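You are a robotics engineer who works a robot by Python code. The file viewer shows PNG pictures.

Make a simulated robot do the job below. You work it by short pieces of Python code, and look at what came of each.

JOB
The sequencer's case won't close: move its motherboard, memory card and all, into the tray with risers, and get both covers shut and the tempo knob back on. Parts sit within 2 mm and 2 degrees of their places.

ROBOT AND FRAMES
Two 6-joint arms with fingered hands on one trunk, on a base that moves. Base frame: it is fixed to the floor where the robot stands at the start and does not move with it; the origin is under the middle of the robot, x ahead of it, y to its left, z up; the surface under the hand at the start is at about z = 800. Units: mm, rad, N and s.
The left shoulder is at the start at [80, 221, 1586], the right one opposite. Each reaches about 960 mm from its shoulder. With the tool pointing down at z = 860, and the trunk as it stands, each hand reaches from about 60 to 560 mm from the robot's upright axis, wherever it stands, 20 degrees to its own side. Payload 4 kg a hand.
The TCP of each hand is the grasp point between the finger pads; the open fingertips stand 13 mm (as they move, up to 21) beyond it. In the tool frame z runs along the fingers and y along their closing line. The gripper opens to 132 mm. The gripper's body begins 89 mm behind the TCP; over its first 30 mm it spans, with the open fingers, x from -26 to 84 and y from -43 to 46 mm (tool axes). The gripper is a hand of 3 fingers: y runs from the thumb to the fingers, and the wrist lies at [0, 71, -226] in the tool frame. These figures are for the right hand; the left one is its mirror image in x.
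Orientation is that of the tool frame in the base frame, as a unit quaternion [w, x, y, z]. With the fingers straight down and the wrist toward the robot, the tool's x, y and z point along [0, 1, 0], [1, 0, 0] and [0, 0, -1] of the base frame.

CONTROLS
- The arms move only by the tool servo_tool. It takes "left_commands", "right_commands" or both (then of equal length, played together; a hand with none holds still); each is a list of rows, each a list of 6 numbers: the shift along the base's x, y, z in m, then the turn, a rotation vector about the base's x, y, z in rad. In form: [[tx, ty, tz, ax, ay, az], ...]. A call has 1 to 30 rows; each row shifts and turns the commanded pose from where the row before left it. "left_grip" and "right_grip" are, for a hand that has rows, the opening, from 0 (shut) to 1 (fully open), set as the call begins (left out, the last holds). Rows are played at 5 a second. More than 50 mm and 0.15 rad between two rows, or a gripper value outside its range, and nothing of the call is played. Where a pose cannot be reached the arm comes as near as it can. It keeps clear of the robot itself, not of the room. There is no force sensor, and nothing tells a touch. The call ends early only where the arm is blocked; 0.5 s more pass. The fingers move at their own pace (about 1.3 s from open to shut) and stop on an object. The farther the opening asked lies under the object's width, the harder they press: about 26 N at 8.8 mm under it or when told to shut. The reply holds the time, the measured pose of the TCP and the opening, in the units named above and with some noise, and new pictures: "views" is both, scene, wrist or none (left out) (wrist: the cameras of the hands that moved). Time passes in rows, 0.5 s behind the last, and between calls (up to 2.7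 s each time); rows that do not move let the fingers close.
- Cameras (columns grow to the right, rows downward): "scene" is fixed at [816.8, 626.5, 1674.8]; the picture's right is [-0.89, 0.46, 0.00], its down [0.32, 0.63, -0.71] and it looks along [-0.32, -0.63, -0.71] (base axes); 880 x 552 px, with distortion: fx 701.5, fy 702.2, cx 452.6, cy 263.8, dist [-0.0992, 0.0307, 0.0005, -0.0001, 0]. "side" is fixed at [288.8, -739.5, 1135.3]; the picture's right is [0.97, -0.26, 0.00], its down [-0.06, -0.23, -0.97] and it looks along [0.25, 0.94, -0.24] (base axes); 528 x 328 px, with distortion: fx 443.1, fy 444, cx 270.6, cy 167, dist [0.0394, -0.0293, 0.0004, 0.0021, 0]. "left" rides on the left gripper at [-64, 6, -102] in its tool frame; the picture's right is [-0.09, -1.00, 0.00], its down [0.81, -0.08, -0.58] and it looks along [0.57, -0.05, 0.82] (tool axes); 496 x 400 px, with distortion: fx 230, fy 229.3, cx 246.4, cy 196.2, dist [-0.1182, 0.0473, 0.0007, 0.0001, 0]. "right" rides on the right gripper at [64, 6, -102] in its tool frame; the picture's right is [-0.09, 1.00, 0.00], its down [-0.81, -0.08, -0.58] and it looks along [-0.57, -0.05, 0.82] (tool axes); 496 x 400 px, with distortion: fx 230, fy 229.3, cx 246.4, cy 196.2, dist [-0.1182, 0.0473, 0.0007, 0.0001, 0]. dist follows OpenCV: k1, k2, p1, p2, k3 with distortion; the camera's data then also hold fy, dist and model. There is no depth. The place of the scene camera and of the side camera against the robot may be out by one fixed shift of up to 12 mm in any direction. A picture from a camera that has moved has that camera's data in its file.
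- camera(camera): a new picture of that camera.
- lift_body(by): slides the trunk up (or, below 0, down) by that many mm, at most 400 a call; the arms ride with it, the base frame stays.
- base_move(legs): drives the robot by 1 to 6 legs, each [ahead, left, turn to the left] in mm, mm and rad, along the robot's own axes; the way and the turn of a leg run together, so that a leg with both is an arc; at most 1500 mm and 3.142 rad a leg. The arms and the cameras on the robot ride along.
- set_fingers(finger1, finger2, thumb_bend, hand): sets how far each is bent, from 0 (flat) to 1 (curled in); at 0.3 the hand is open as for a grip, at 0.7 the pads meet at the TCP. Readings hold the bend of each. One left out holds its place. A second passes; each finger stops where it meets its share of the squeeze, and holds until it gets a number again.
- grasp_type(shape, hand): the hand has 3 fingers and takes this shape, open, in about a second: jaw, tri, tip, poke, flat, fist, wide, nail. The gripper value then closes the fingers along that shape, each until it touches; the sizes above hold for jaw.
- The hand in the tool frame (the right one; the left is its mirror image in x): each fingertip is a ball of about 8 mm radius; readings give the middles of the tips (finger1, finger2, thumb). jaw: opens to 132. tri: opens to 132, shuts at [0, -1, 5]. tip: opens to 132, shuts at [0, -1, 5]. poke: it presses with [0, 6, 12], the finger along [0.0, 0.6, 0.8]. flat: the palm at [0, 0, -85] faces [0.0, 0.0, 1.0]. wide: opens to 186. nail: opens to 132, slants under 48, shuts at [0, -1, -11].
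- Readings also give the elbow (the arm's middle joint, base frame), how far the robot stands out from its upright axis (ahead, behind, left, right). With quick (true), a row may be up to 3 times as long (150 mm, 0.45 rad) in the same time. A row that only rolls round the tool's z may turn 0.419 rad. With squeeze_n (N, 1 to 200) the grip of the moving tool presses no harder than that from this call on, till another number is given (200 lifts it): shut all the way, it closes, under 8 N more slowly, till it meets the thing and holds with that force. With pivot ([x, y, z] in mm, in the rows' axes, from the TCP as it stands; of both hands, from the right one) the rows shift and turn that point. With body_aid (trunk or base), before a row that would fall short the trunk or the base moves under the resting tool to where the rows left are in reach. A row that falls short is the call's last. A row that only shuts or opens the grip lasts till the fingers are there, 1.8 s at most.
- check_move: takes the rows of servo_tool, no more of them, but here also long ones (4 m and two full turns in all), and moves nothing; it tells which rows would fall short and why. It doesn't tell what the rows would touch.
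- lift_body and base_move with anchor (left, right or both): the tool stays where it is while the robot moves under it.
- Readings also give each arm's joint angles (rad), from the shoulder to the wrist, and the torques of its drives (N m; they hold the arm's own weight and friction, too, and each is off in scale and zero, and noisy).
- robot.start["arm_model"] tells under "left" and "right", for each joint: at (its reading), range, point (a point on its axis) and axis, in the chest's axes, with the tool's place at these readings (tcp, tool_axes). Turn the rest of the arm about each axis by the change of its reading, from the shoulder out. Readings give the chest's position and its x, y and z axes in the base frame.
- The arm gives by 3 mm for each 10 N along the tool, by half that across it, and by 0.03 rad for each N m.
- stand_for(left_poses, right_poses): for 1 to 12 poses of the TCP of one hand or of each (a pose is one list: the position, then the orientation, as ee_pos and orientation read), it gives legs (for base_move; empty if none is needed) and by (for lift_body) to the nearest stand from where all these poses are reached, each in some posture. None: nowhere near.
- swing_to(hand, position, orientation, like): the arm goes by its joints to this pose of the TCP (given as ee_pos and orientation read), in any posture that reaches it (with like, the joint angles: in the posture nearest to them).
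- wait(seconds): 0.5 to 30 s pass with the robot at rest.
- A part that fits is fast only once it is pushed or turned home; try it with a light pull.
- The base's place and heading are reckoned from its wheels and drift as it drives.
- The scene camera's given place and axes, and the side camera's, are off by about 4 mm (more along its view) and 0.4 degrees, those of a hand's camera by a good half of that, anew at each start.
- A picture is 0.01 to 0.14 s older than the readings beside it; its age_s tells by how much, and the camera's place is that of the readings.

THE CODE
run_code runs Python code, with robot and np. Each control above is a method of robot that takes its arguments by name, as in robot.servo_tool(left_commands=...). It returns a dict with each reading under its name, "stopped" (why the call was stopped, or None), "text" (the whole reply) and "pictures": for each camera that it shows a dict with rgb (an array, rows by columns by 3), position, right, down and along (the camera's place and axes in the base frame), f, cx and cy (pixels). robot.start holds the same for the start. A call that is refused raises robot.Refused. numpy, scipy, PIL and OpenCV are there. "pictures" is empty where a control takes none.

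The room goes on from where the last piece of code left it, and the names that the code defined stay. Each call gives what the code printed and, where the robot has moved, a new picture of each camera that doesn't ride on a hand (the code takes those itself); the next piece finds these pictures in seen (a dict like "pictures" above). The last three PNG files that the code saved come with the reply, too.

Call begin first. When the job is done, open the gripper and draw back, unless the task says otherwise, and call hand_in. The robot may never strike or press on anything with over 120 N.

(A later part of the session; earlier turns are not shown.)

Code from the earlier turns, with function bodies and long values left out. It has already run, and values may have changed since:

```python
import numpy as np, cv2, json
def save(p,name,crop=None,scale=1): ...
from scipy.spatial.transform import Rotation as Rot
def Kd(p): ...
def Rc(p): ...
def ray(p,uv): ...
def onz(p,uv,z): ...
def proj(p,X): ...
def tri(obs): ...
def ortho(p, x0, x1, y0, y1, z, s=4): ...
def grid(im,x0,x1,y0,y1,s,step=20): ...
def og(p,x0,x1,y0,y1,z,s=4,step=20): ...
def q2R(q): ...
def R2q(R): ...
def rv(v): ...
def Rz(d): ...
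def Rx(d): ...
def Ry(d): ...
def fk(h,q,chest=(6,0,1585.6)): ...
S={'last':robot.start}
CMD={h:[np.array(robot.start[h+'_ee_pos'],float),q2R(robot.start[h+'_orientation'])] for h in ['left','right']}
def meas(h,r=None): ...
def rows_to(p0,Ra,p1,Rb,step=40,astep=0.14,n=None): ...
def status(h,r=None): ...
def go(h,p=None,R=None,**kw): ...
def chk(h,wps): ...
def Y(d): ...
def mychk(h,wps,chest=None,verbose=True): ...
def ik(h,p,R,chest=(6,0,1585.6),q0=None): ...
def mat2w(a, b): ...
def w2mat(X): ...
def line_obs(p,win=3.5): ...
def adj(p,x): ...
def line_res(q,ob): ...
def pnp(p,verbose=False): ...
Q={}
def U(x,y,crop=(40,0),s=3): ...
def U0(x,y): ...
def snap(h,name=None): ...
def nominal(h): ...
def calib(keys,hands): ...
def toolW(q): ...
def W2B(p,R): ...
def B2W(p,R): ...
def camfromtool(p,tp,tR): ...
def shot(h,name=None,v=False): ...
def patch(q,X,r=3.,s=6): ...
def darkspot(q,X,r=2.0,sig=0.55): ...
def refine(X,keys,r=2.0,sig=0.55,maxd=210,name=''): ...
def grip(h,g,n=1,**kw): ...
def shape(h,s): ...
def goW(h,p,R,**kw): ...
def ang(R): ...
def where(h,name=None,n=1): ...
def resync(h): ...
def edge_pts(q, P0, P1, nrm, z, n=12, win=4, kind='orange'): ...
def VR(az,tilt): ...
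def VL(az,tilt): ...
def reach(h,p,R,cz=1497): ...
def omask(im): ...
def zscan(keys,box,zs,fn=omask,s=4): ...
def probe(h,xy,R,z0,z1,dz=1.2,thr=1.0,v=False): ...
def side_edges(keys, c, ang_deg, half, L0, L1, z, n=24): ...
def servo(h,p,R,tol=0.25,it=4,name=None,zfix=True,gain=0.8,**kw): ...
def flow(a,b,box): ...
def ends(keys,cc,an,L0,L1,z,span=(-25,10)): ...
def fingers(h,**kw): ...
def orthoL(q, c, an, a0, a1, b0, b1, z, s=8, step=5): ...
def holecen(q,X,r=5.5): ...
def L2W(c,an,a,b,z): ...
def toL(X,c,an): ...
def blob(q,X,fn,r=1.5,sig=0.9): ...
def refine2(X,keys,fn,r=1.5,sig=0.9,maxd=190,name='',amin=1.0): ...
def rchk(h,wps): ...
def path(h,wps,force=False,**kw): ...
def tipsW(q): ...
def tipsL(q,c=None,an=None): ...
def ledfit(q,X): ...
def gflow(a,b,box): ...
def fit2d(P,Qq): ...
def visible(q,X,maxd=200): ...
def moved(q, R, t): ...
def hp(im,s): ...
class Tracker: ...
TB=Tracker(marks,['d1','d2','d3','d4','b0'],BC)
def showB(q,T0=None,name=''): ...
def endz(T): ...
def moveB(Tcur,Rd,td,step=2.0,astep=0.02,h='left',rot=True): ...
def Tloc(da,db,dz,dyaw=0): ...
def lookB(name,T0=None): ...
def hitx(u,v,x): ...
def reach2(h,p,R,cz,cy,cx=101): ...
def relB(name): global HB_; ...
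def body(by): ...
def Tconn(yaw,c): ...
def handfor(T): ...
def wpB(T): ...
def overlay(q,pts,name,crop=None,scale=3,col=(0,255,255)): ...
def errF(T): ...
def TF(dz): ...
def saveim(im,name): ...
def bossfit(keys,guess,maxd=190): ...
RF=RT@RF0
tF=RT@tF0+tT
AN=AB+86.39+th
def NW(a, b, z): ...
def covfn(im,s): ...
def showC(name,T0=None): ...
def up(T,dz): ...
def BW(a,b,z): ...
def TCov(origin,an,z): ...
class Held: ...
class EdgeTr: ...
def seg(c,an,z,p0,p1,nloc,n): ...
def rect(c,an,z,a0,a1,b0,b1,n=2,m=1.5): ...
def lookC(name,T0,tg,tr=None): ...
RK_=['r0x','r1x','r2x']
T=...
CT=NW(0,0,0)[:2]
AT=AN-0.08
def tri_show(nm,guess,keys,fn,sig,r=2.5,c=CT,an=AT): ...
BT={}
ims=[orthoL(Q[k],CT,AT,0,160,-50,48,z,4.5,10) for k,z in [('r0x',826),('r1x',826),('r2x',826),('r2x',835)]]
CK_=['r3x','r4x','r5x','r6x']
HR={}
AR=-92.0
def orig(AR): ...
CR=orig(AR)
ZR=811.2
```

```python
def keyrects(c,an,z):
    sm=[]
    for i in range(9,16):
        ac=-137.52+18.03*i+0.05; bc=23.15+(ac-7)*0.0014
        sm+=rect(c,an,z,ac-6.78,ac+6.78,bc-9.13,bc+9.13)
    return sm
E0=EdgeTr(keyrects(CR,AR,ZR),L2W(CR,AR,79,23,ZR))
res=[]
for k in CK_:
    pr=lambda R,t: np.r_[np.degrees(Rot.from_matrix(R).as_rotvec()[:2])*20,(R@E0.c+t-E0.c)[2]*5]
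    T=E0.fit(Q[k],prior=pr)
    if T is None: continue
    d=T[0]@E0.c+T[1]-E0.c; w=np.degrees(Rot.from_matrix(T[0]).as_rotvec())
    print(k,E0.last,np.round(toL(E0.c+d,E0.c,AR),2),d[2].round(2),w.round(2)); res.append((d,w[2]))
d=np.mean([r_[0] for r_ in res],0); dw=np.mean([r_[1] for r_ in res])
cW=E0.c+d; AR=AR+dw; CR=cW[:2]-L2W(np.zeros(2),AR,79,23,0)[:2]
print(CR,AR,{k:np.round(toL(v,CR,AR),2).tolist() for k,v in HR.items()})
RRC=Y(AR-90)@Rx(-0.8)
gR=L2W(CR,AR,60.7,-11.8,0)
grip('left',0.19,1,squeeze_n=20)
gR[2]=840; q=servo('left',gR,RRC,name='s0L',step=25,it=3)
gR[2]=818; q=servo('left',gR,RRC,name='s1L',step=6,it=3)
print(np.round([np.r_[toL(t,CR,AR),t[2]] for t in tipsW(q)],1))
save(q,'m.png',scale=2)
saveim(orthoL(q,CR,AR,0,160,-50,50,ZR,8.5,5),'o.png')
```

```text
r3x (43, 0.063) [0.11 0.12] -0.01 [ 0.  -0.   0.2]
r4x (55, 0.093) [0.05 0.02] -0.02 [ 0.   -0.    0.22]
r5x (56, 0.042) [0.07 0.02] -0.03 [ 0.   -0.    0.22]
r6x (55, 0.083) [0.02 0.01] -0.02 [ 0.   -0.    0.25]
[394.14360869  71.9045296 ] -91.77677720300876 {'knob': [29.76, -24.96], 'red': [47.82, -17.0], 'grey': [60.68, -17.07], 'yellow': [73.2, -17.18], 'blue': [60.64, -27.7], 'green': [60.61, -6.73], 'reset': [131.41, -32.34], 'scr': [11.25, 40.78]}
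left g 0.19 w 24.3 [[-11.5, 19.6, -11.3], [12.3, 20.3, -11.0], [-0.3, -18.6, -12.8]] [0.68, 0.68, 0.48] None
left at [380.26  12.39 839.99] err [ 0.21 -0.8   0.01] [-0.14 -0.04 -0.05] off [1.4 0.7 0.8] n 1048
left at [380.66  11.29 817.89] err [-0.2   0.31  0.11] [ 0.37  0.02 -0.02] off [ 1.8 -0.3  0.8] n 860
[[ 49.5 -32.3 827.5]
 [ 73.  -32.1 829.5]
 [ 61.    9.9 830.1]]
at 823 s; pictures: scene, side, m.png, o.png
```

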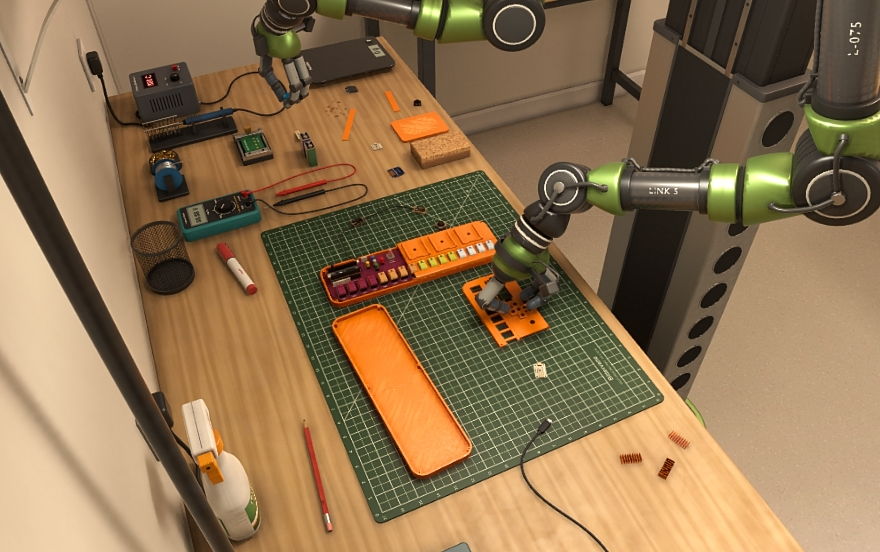

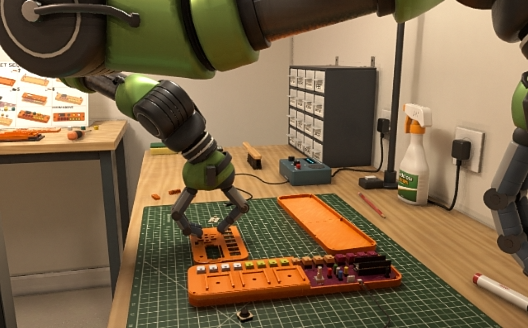

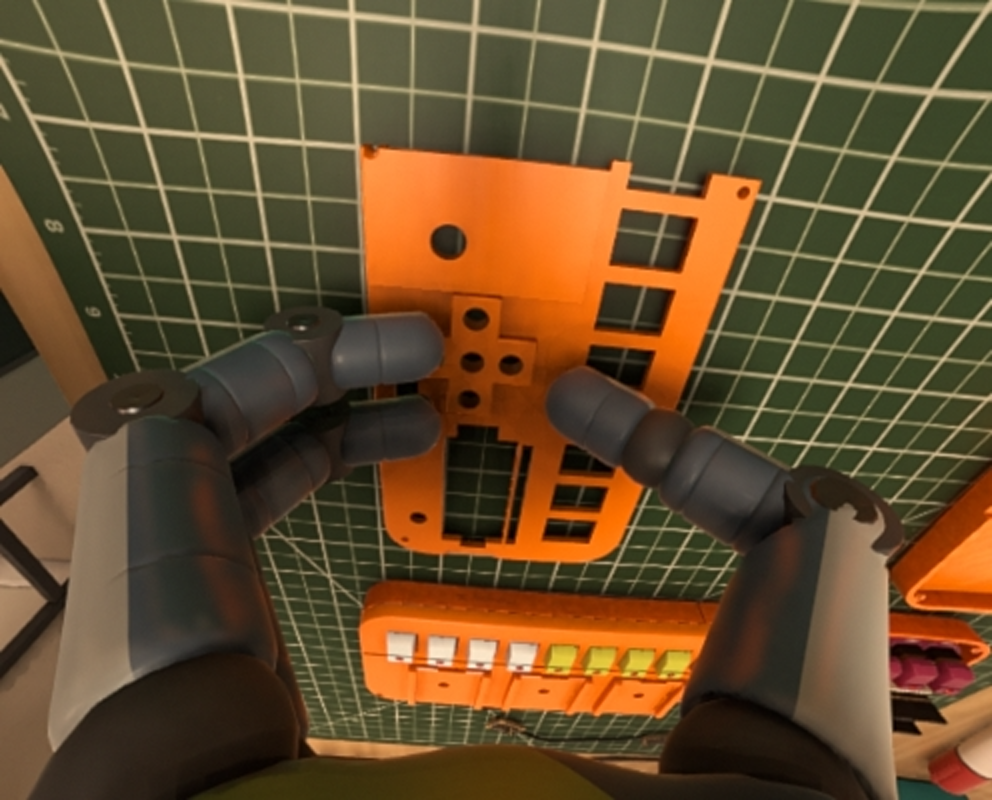

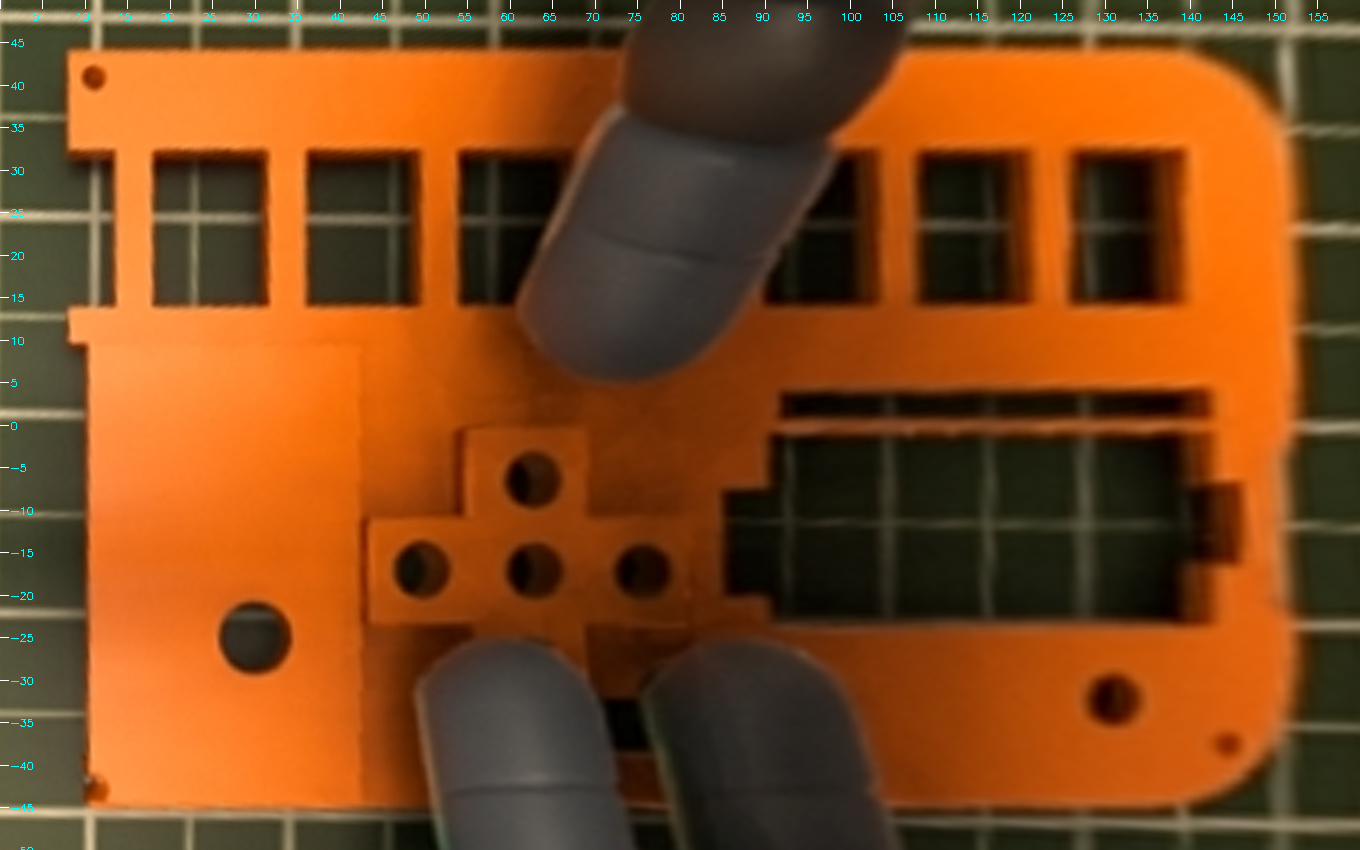

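```python
sm=[]
for i in (9,10,14,15):
    ac=-137.52+18.03*i+0.05; bc=23.15+(ac-7)*0.0014
    sm+=rect(CR,AR,ZR,ac-6.78,ac+6.78,bc-9.13,bc+9.13,n=3)
S_=lambda p0,p1,n,k: seg(CR,AR,ZR,p0,p1,n,k)
sm+=S_((10.3,-38),(10.3,7),(-1,0),10)+S_((8,34),(8,43),(-1,0),2)+S_((13.6,16),(13.6,30),(-1,0),3)
sm+=S_((12,44.3),(60,44.3),(0,1),10)+S_((110,44.3),(135,44.3),(0,1),6)+S_((15,-44.9),(44,-44.9),(0,-1),7)+S_((108,-44.9),(135,-44.9),(0,-1),6)
sm+=S_((152.4,2),(152.4,28),(1,0),6)+S_((85.2,-19),(85.2,-9),(1,0),2)+S_((100,-23.4),(136,-23.4),(0,1),8)+S_((100,4.2),(136,4.2),(0,-1),6)
for t_ in np.arange(0,360,45):
    n_=np.array([np.cos(np.radians(t_)),np.sin(np.radians(t_))]); p_=np.array([29.9,-24.9])+4.2*n_; tg_=np.array([-n_[1],n_[0]])
    sm+=[(L2W(CR,AR,*p_,ZR),Rz(AR)@np.r_[-n_,0.],0.5*Rz(AR)@np.r_[tg_,0.])]
ER=EdgeTr(sm,L2W(CR,AR,75,0,ZR))
gR[2]=813.0; q=servo('left',gR,RRC,name='s2L',step=2.5,it=2)
ER.learn(q)
I3=(np.eye(3),np.zeros(3))
T=I3
for z in (811.5,810.3,809.7):
    gR[2]=z; goW('left',gR,RRC,quiet=True,step=1.0)
    T=lookC('s3L',T,I3,ER)
grip('left',0.083,8,squeeze_n=20)
T=lookC('s4L',T,I3,ER)
gpR=np.r_[gR[:2],ZR]
HRc=Held(ER,T,Q['s4L'],gp=gpR)
for i in range(2):
    path('left',[(CMD['left'][0]+np.array([0,0,3]),CMD['left'][1])],step=1.0,quiet=True)
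    HRc.look('s5L',I3); print(S['last']['left_fingertips'])
for i in range(3):
    r=robot.wait(seconds=3); S['last']=r
    HRc.look('s6L',I3)
save(Q['s6L'],'m.png',scale=2)
```

```text
left at [380.18  11.95 812.43] err [ 0.28 -0.35  0.57] [ 0.35  0.03 -0.02] off [ 1.3 -0.   0.1] n 790
edges 118 of 122 bias rms 0.21
s3L tcp [380.4  11.2 811.7] err [ 0.02 -0.03 -0.05] rot [0.01 0.03 0.  ] (117, 0.069)
s3L tcp [380.   11.3 810.7] err [ 0.03 -0.04 -0.08] rot [-0.06 -0.04 -0.02] (116, 0.076)
s3L tcp [380.5  11.1 810.2] err [ 0.08 -0.05 -0.07] rot [-0.06 -0.04 -0.04] (115, 0.073)
left g 0.08 w 14.4 [[-12.2, 16.6, -11.3], [11.7, 16.5, -10.7], [0.5, -15.7, -13.0]] [0.71, 0.71, 0.52] None
s4L tcp [380.7  11.  810.2] err [ 2.13 -0.2   0.03] rot [-0.08  0.38 -0.15] (110, 0.112)
s5L t 831.9 tcp [380.5  11.2 811.8] inhand [-0.06  0.05  0.04] [ 0.55 -0.18 -0.08] n 112 grid True w 14.4
     err [1.89 0.06 1.67] rot [ 0.09 -0.13 -0.09]
[[-12.2, 16.6, -11.3], [11.7, 16.5, -10.7], [1.0, -14.5, -12.0]]
s5L t 833.1 tcp [380.6  11.2 815.1] inhand [-0.03  0.    0.06] [ 0.28 -0.06 -0.05] n 115 grid True w 14.4
     err [2.02 0.05 4.98] rot [-0.04  0.14 -0.12]
[[-12.2, 16.6, -11.3], [11.7, 16.5, -10.7], [1.0, -14.5, -12.0]]
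s6L t 836.4 tcp [380.6  11.2 815. ] inhand [-0.04  0.01  0.05] [ 0.27 -0.06 -0.04] n 115 grid True w 14.4
     err [2.01 0.12 4.89] rot [-0.03  0.15 -0.12]
s6L t 839.7 tcp [380.6  11.3 815. ] inhand [-0.05  0.01  0.03] [ 0.27 -0.06 -0.04] n 116 grid True w 14.4
     err [2.01 0.13 4.91] rot [-0.03  0.15 -0.12]
s6L t 843.0 tcp [380.6  11.2 815. ] inhand [-0.03 -0.25  0.19] [-0.56 -0.1  -0.05] n 111 grid True w 14.1
     err [2.25 0.1  4.55] rot [ 0.03  0.98 -0.12]
at 843 s; pictures: scene, side, m.png
```

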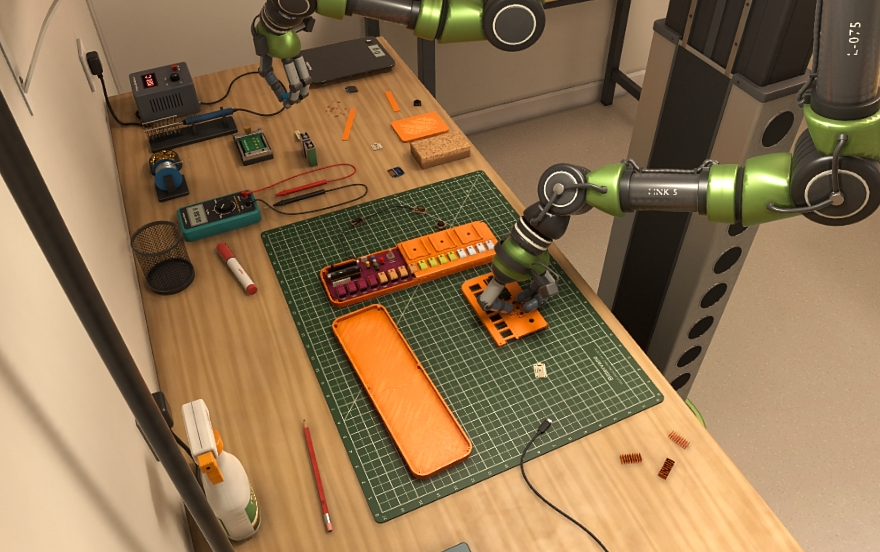

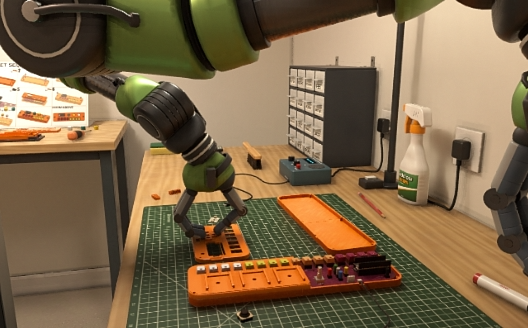

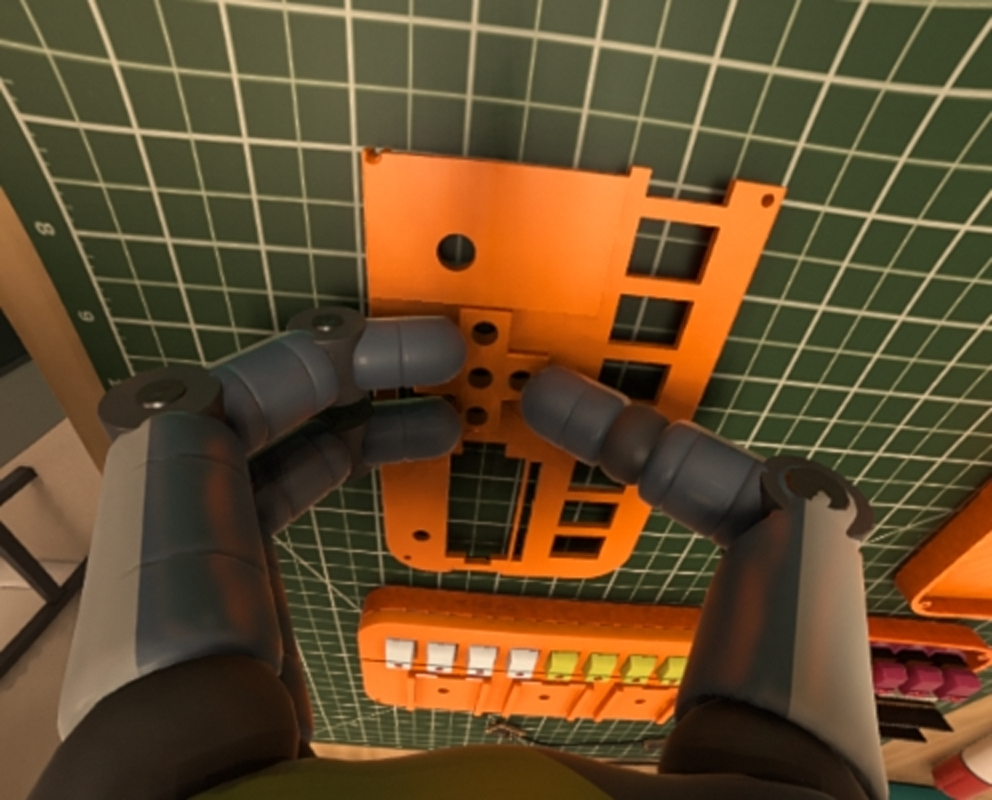

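```python
OR_=np.r_[CR,ZR]
def TR(z,da=0,db=0,dyaw=0,o=None):
    R=Rz(AT+dyaw-AR); piv=L2W(CR,AR,75,0,ZR); des=L2W(CT,AT,75+da,0+db,z)
    if o is not None: des[:2]=o
    return R,des-R@piv
path('left',[(CMD['left'][0]+np.array([0,0,95]),CMD['left'][1])],step=10,quiet=True)
body(-42)
HRc.look('s7L')
wps=[HRc.wp(TR(866,dyaw=-45,o=(480,-90))),HRc.wp(TR(860,db=0.1))]
print(rchk('left',wps+[HRc.wp(TR(822))]))
path('left',wps,step=12,astep=0.05,quiet=True)
tg=TR(860,db=0.1); HRc.look('s8L',tg)
tg=TR(849,db=0.1); HRc.move(tg,step=3); HRc.look('s9L',tg)
save(Q['s9L'],'m.png',scale=2)
sd=robot.camera(camera='side')['pictures']['side']
save(sd,'sd.png',crop=(170,220,450,328),scale=5)
```

```text
chest [99.5, -50.4, 1494.5] [-745.0, 95.0] None
s7L t 846.9 tcp [381.2  12.  868.2] inhand [-0.13 -0.29  0.28] [-0.68  0.05 -0.02] n 93 grid True w 14.1
(True, 'every row is in reach\nleft fingertips at the last pose, as now bent (base frame): [[534.0, -195.0, 831.0], [558.0, -197.0, 831.0], [548.0, -166.0, 832.0]]')
s8L t 854.6 tcp [ 545.4 -181.9  856.6] inhand [-0.36 -0.16  0.5 ] [ 0.19 -0.13 -0.05] n 111 grid True w 13.8
     err [ 0.43 -0.39 -2.67] rot [ 0.5  0.1 -0.3]
s9L t 856.1 tcp [ 545.  -182.   848.5] inhand [-0.29 -0.2   0.61] [ 0.26 -0.13 -0.  ] n 112 grid True w 13.8
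     err [ 0.02 -0.39  0.04] rot [0.06 0.03 0.1 ]
at 856 s; pictures: scene, side, m.png, sd.png
```

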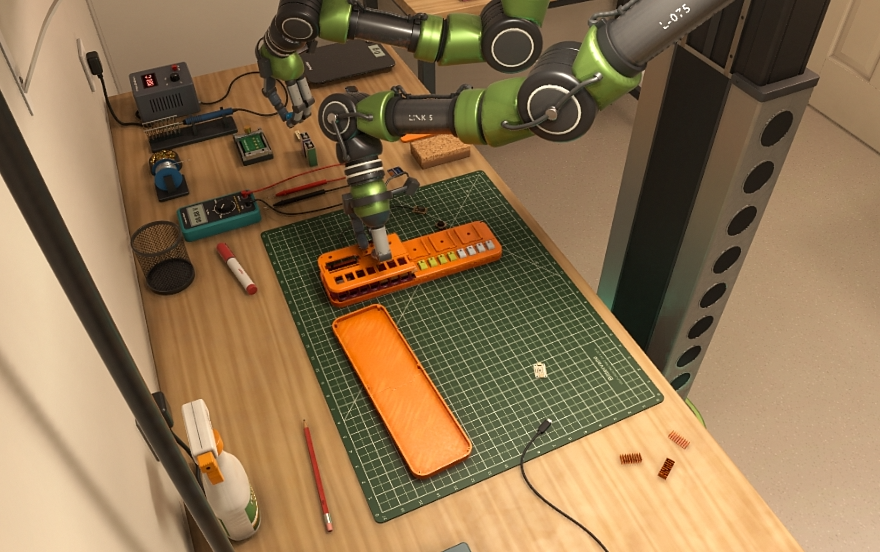

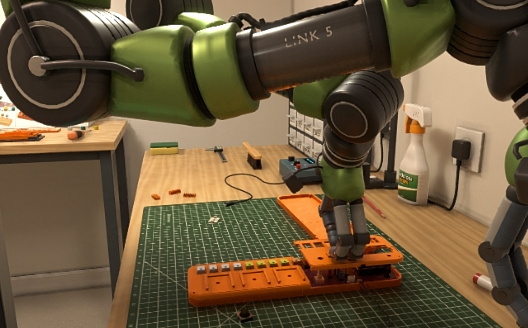

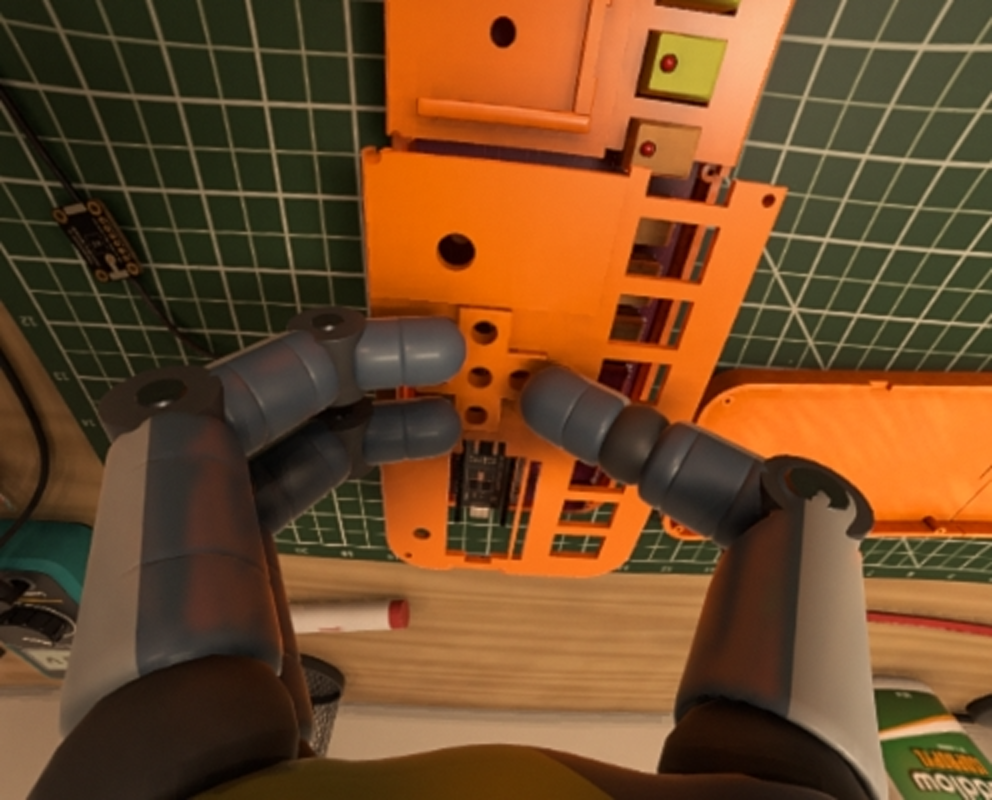

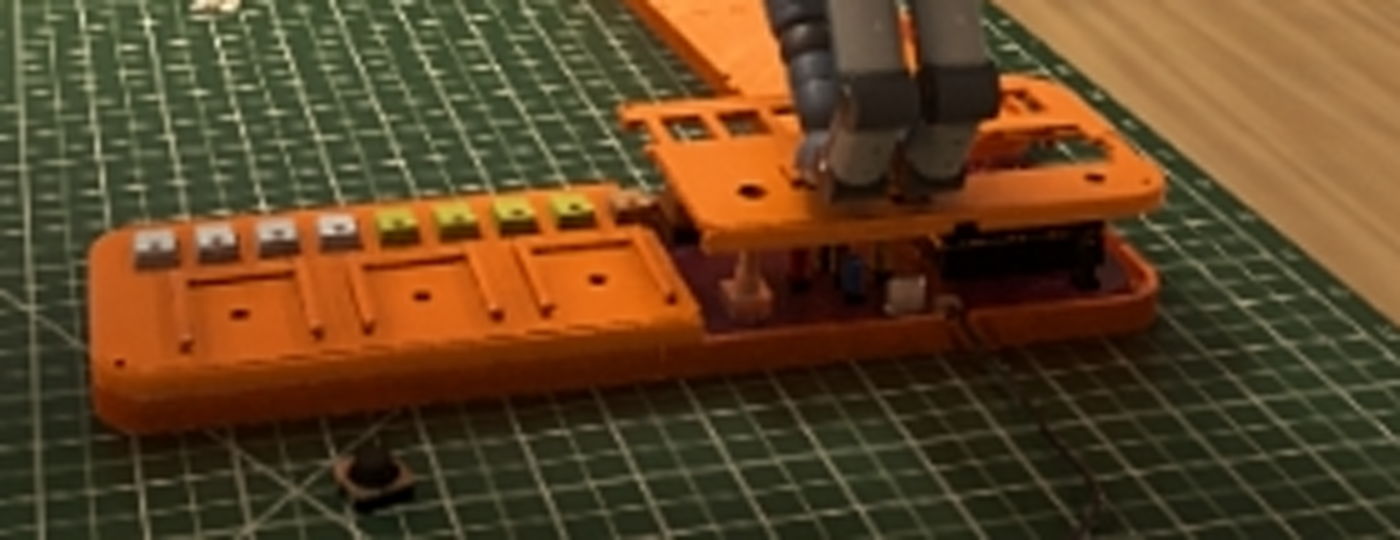

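```python
q=Q['s9L']
def edgepos(q,c,an,z,p0,p1,n,k,T=I3,w=2.0):
    E=EdgeTr(seg(c,an,z,p0,p1,n,k),np.zeros(3)); o=E.meas(q,T[0],T[1],w); return np.round(o[:,0],2),np.round(o[:,1])
print('left seam main',edgepos(q,CT,AT,823.25,(10.5,-38),(10.5,7),(1,0),8))
print('left seam main r2x',edgepos(Q['r2x'],CT,AT,823.25,(10.5,-38),(10.5,-20),(1,0),3))
print('left seam q4',edgepos(Q['q4'],CT,AT,823.25,(10.5,-38),(10.5,7),(1,0),8))
print('left seam keyside',edgepos(q,CT,AT,823.25,(7.5,34),(7.5,43),(1,0),2))
print('right seam',edgepos(Q['s2L'],CR,AR,ZR,(10.3,-38),(10.3,7),(-1,0),8))
print('right seam keyside',edgepos(Q['s2L'],CR,AR,ZR,(8,34),(8,43),(-1,0),2))
a=orthoL(q,CT,AT,-15,25,-50,50,823.25,10,5)
b=orthoL(Q['s2L'],CR,AR,-15,25,-50,50,ZR,10,5)
c=orthoL(Q['r0x'],CT,AT,-15,25,-50,50,823.25,10,5)
saveim(np.hstack([a,b,c]),'o.png')
```

```text
left seam main (array([ 0.04, -0.05, -0.01, -0.02, -0.08, -0.12, -0.11, -0.1 ]), array([113., 108., 111.,  94.,  95., 108., 115., 120.]))
left seam main r2x (array([nan, nan, nan]), array([0., 0., 0.]))
left seam q4 (array([0.37, 0.38, 0.42, 0.4 , 0.33, 0.36, 0.39, 0.33]), array([60., 82., 87., 88., 89., 92., 88., 98.]))
left seam keyside (array([0.47, 0.52]), array([107.,  72.]))
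right seam (array([-0.21, -0.12, -0.15, -0.04, -0.06, -0.04, -0.06, -0.04]), array([162., 172., 162., 160., 181., 180., 181., 167.]))
right seam keyside (array([0.  , 0.06]), array([183., 188.]))
at 856 s; pictures: o.png
```

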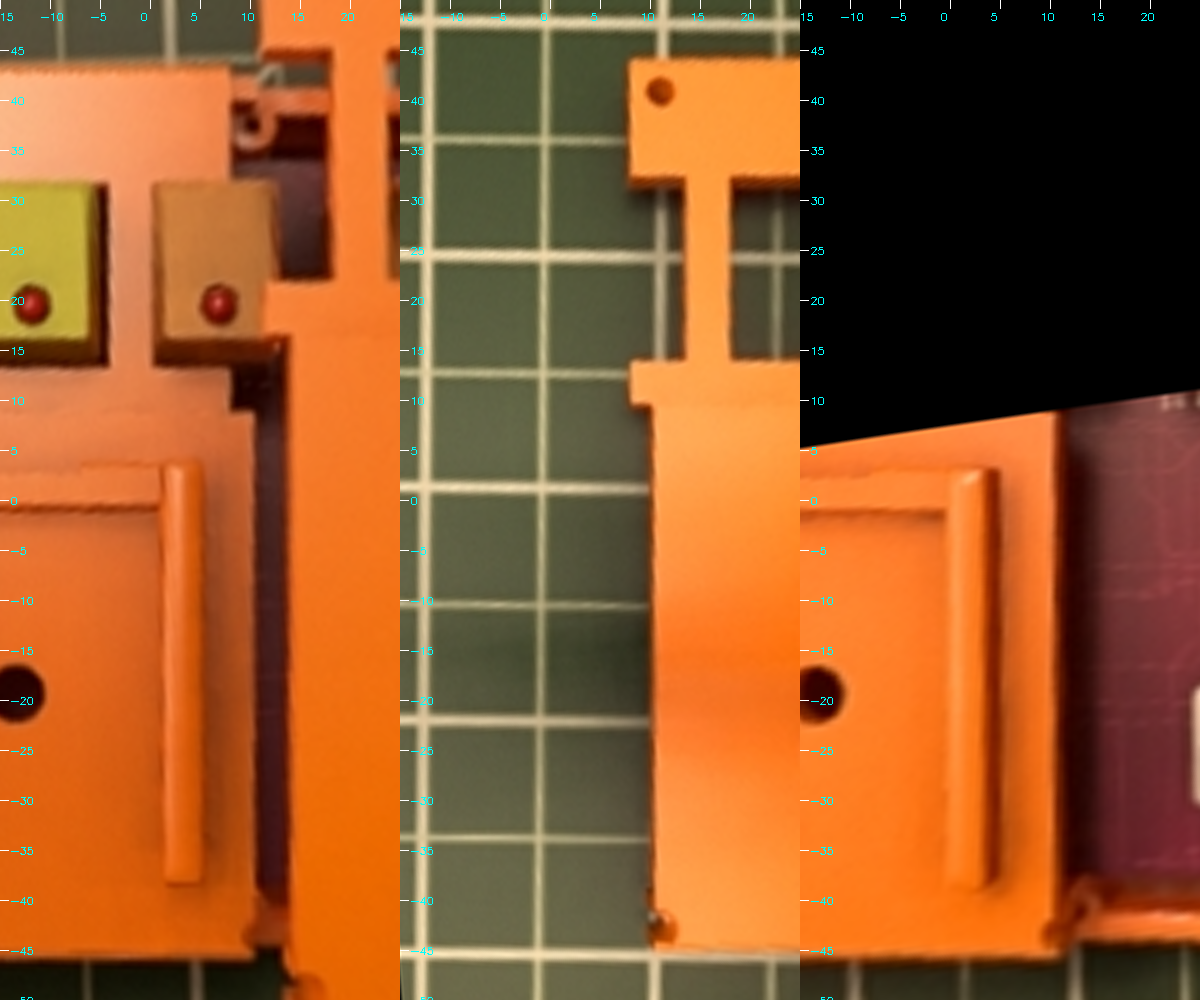

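```python
def contact(Hd,Hp,lim=(0.35,0.9)):
    dp=(Hd.H[0]@Hd.gp+Hd.H[1])-(Hp[0]@Hd.gp+Hp[1]); dr=np.degrees(Rot.from_matrix(Hd.H[0]@Hp[0].T).as_rotvec())
    return np.abs(dp).max()>lim[0] or np.abs(dr).max()>lim[1]
for i,z in enumerate((843,839.5,837,834.5,832)):
    tg=TR(z,0.25,0.05); Hp=HRc.H
    HRc.move(tg,g=0.7,gr=0.5,step=1.5); HRc.look('t%dL'%i,tg)
    if contact(HRc,Hp) or HRc.e[2]>1.2: print('contact?'); break
save(Q['t%dL'%i],'m.png',scale=2)
sd=robot.camera(camera='side')['pictures']['side']
save(sd,'sd.png',crop=(270,220,430,328),scale=8)
```

```text
t0L t 857.7 tcp [ 544.8 -181.4  842.6] inhand [-0.33 -0.09  0.28] [ 0.06 -0.31  0.  ] n 114 grid True w 13.8
     err [-0.49  0.16  0.41] rot [-0.14  0.18  0.11]
t1L t 859.1 tcp [ 544.8 -181.7  838.5] inhand [-0.31 -0.11  0.46] [ 0.34 -0.26 -0.03] n 108 grid True w 13.8
     err [-0.5  -0.05 -0.36] rot [0.15 0.11 0.15]
t2L t 859.9 tcp [ 545.4 -181.7  836.6] inhand [-0.19 -0.17  0.56] [ 0.31  0.31 -0.07] n 112 grid True w 13.9
     err [ 0.28 -0.02  0.29] rot [ 0.07 -0.5   0.19]
t3L t 861.2 tcp [ 545.5 -182.2  833.8] inhand [0.12 0.54 0.39] [-0.97  5.33 -1.2 ] n 114 grid True w 12.9
     err [ 0.32 -0.98  1.18] rot [-1.56 -5.4   1.31]
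contact?
at 861 s; pictures: scene, side, m.png, sd.png
```

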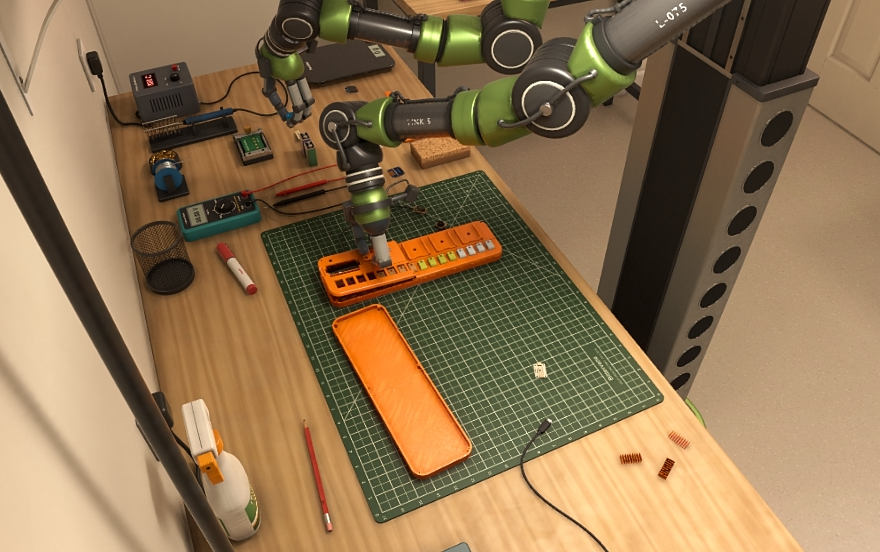

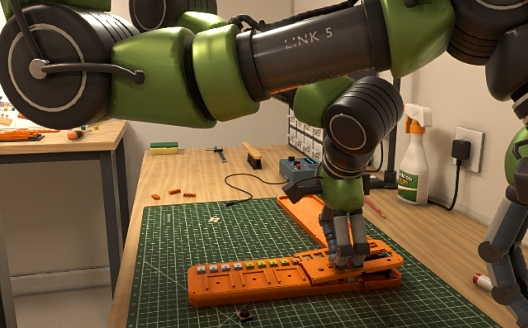

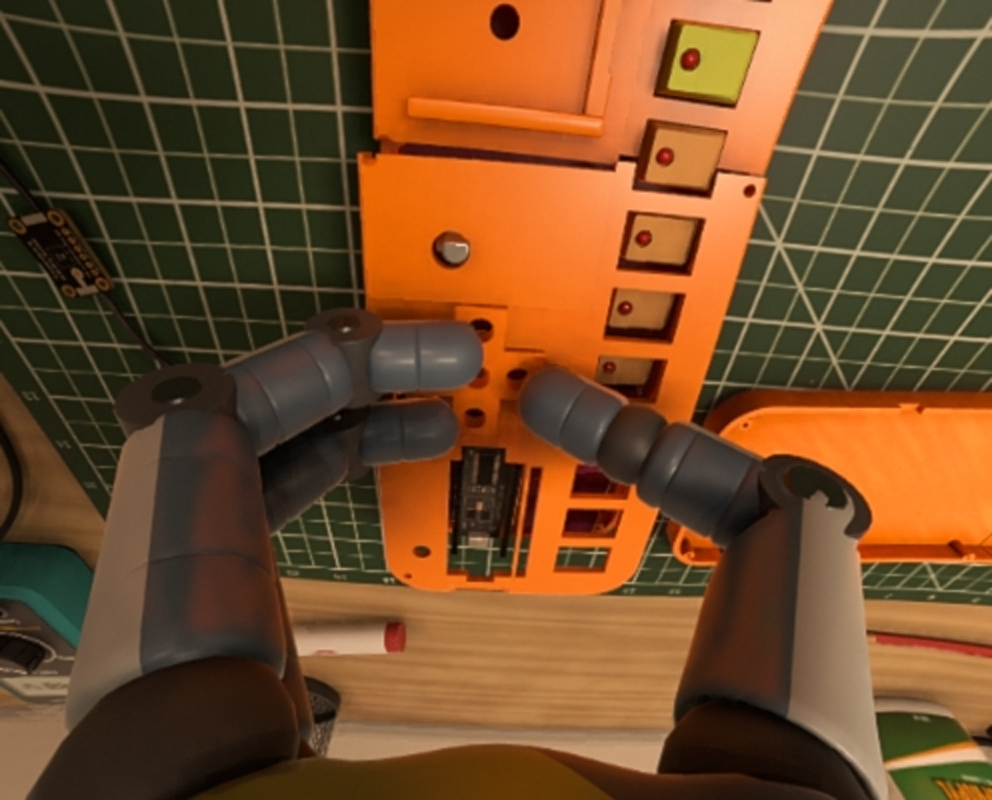

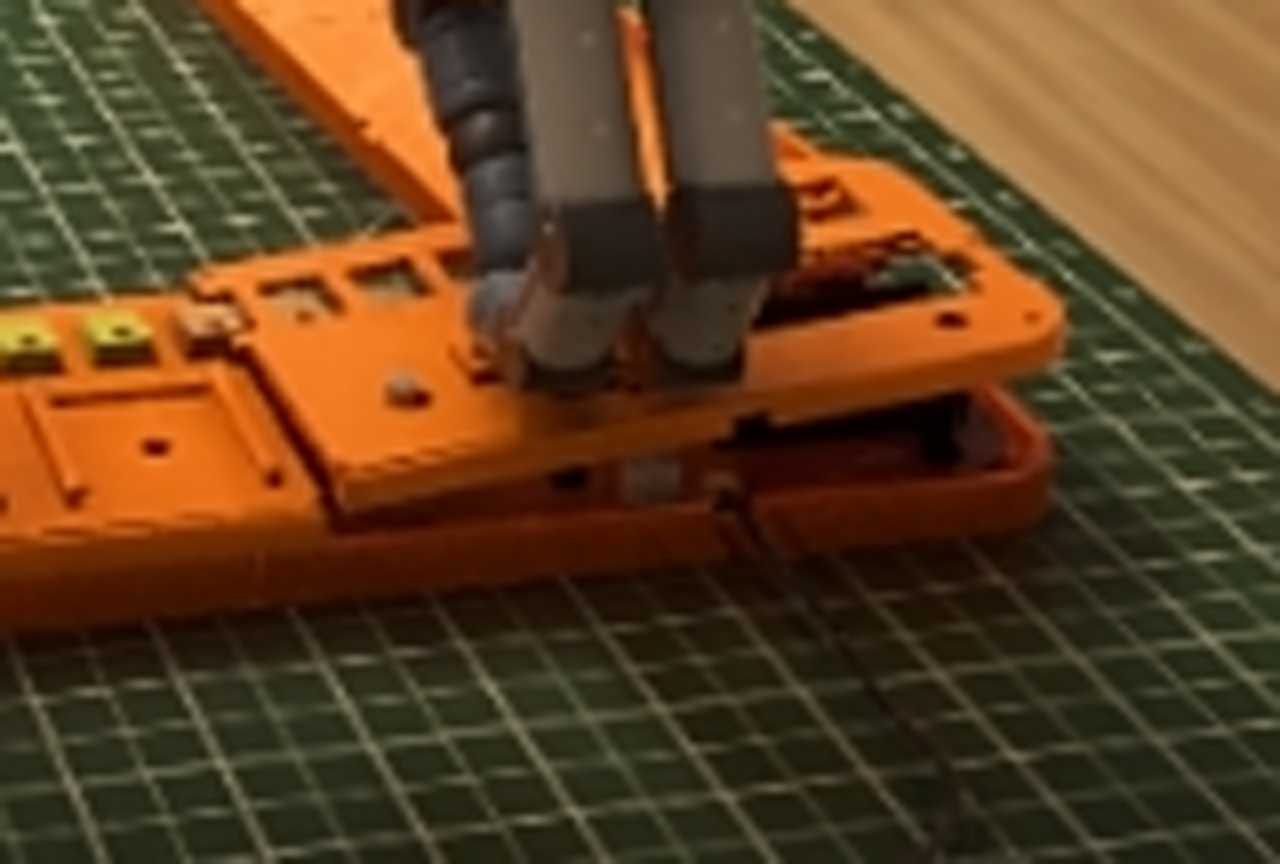

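```python
print(S['last']['left_fingertips'])
ims=[]
for z in (833,835):
    ims.append(np.hstack([orthoL(Q[k],CT,AT,80,150,-30,10,z,7,5) for k in ['r0x','r1x','j7']]))
ims.append(np.hstack([orthoL(Q['r3x'],CR,AR,80,150,-30,10,ZR,7,5),orthoL(Q['r5x'],CR,AR,80,150,-30,10,ZR,7,5),orthoL(Q['t3L'],CT,AT,80,150,-30,10,835,7,5)]))
saveim(np.vstack(ims),'o.png')
for k in ['r0x','r1x','r2x','j7','t3L']: print(k,np.round(toL(Q[k]['position'],CT,AT),1),round(Q[k]['position'][2],1))
save(Q['t3L'],'m.png',crop=(200,150,300,300),scale=7)
```

```text
[[-12.3, 11.9, -12.8], [12.0, 15.3, -11.0], [0.4, -14.4, -12.1]]
r0x [56.2 -2.9] 966.2
r1x [98.1  1. ] 966.8
r2x [50.1  8.8] 967.3
j7 [81.6 12.3] 976.0
t3L [ -3.  -19.4] 935.0
at 861 s; pictures: o.png, m.png
```

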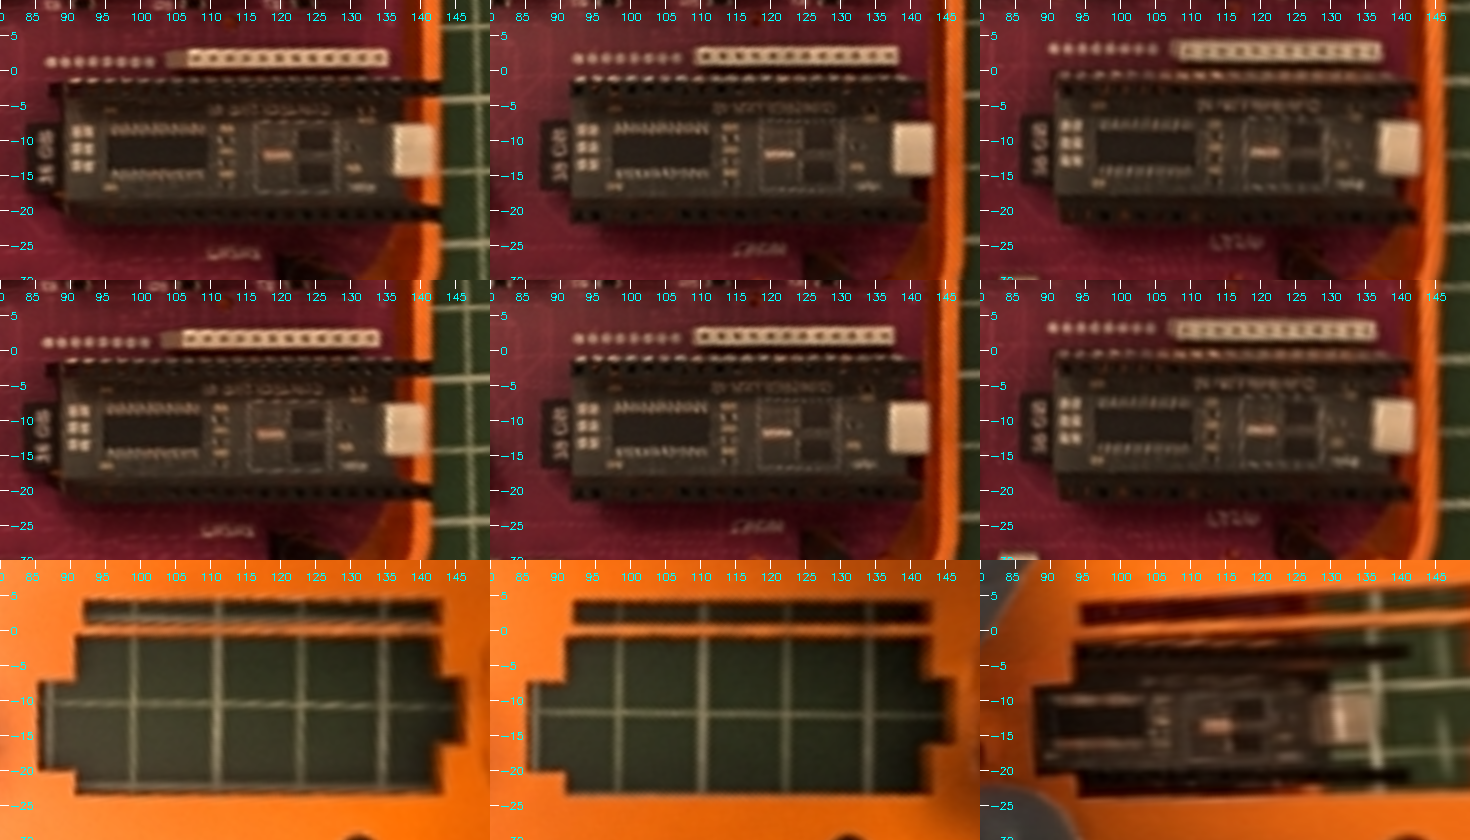

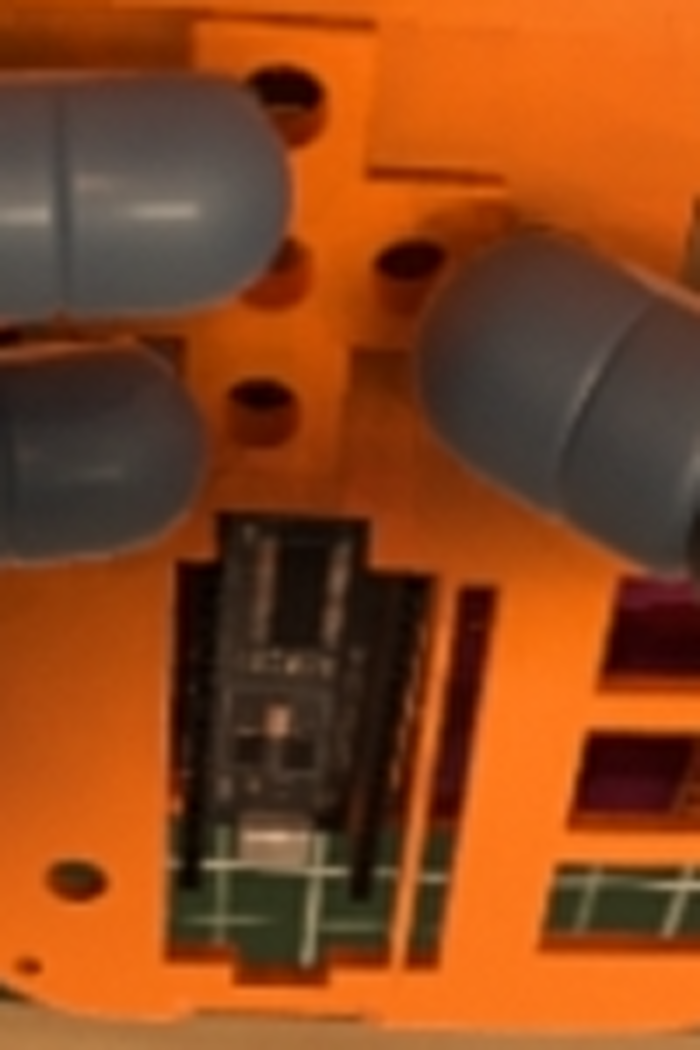

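```python
R_,t_=HRc.T
path('left',[(CMD['left'][0]+np.array([0,0,2.0]),CMD['left'][1])],step=1.0,quiet=True)
tg=TR(839.5,0.0,0.05)
HRc.look('u0L',tg); print(S['last']['left_fingertips'])
HRc.move(tg,step=1.0,astep=0.015); HRc.look('u1L',tg); print(S['last']['left_fingertips'])
save(Q['u1L'],'m.png',scale=2)
sd=robot.camera(camera='side')['pictures']['side']
save(sd,'sd.png',crop=(270,220,430,328),scale=8)
```

```text
u0L t 862.3 tcp [ 545.6 -182.7  834.7] inhand [0.09 0.35 0.61] [ 0.39  4.52 -1.11] n 113 grid True w 12.8
     err [ 0.73 -1.31 -3.06] rot [-0.12 -4.64  1.24]
[[-12.3, 11.9, -12.8], [12.0, 15.3, -11.0], [0.2, -14.6, -11.6]]
u1L t 864.4 tcp [ 544.9 -179.9  839.6] inhand [-0.55  0.68 -0.04] [-1.76 -1.39 -1.63] n 110 grid True w 12.9
     err [-0.4   0.98 -0.54] rot [-1.47  6.31  0.31]
[[-12.3, 11.9, -12.8], [12.0, 15.3, -11.0], [0.4, -14.0, -13.1]]
at 864 s; pictures: scene, side, m.png, sd.png
```

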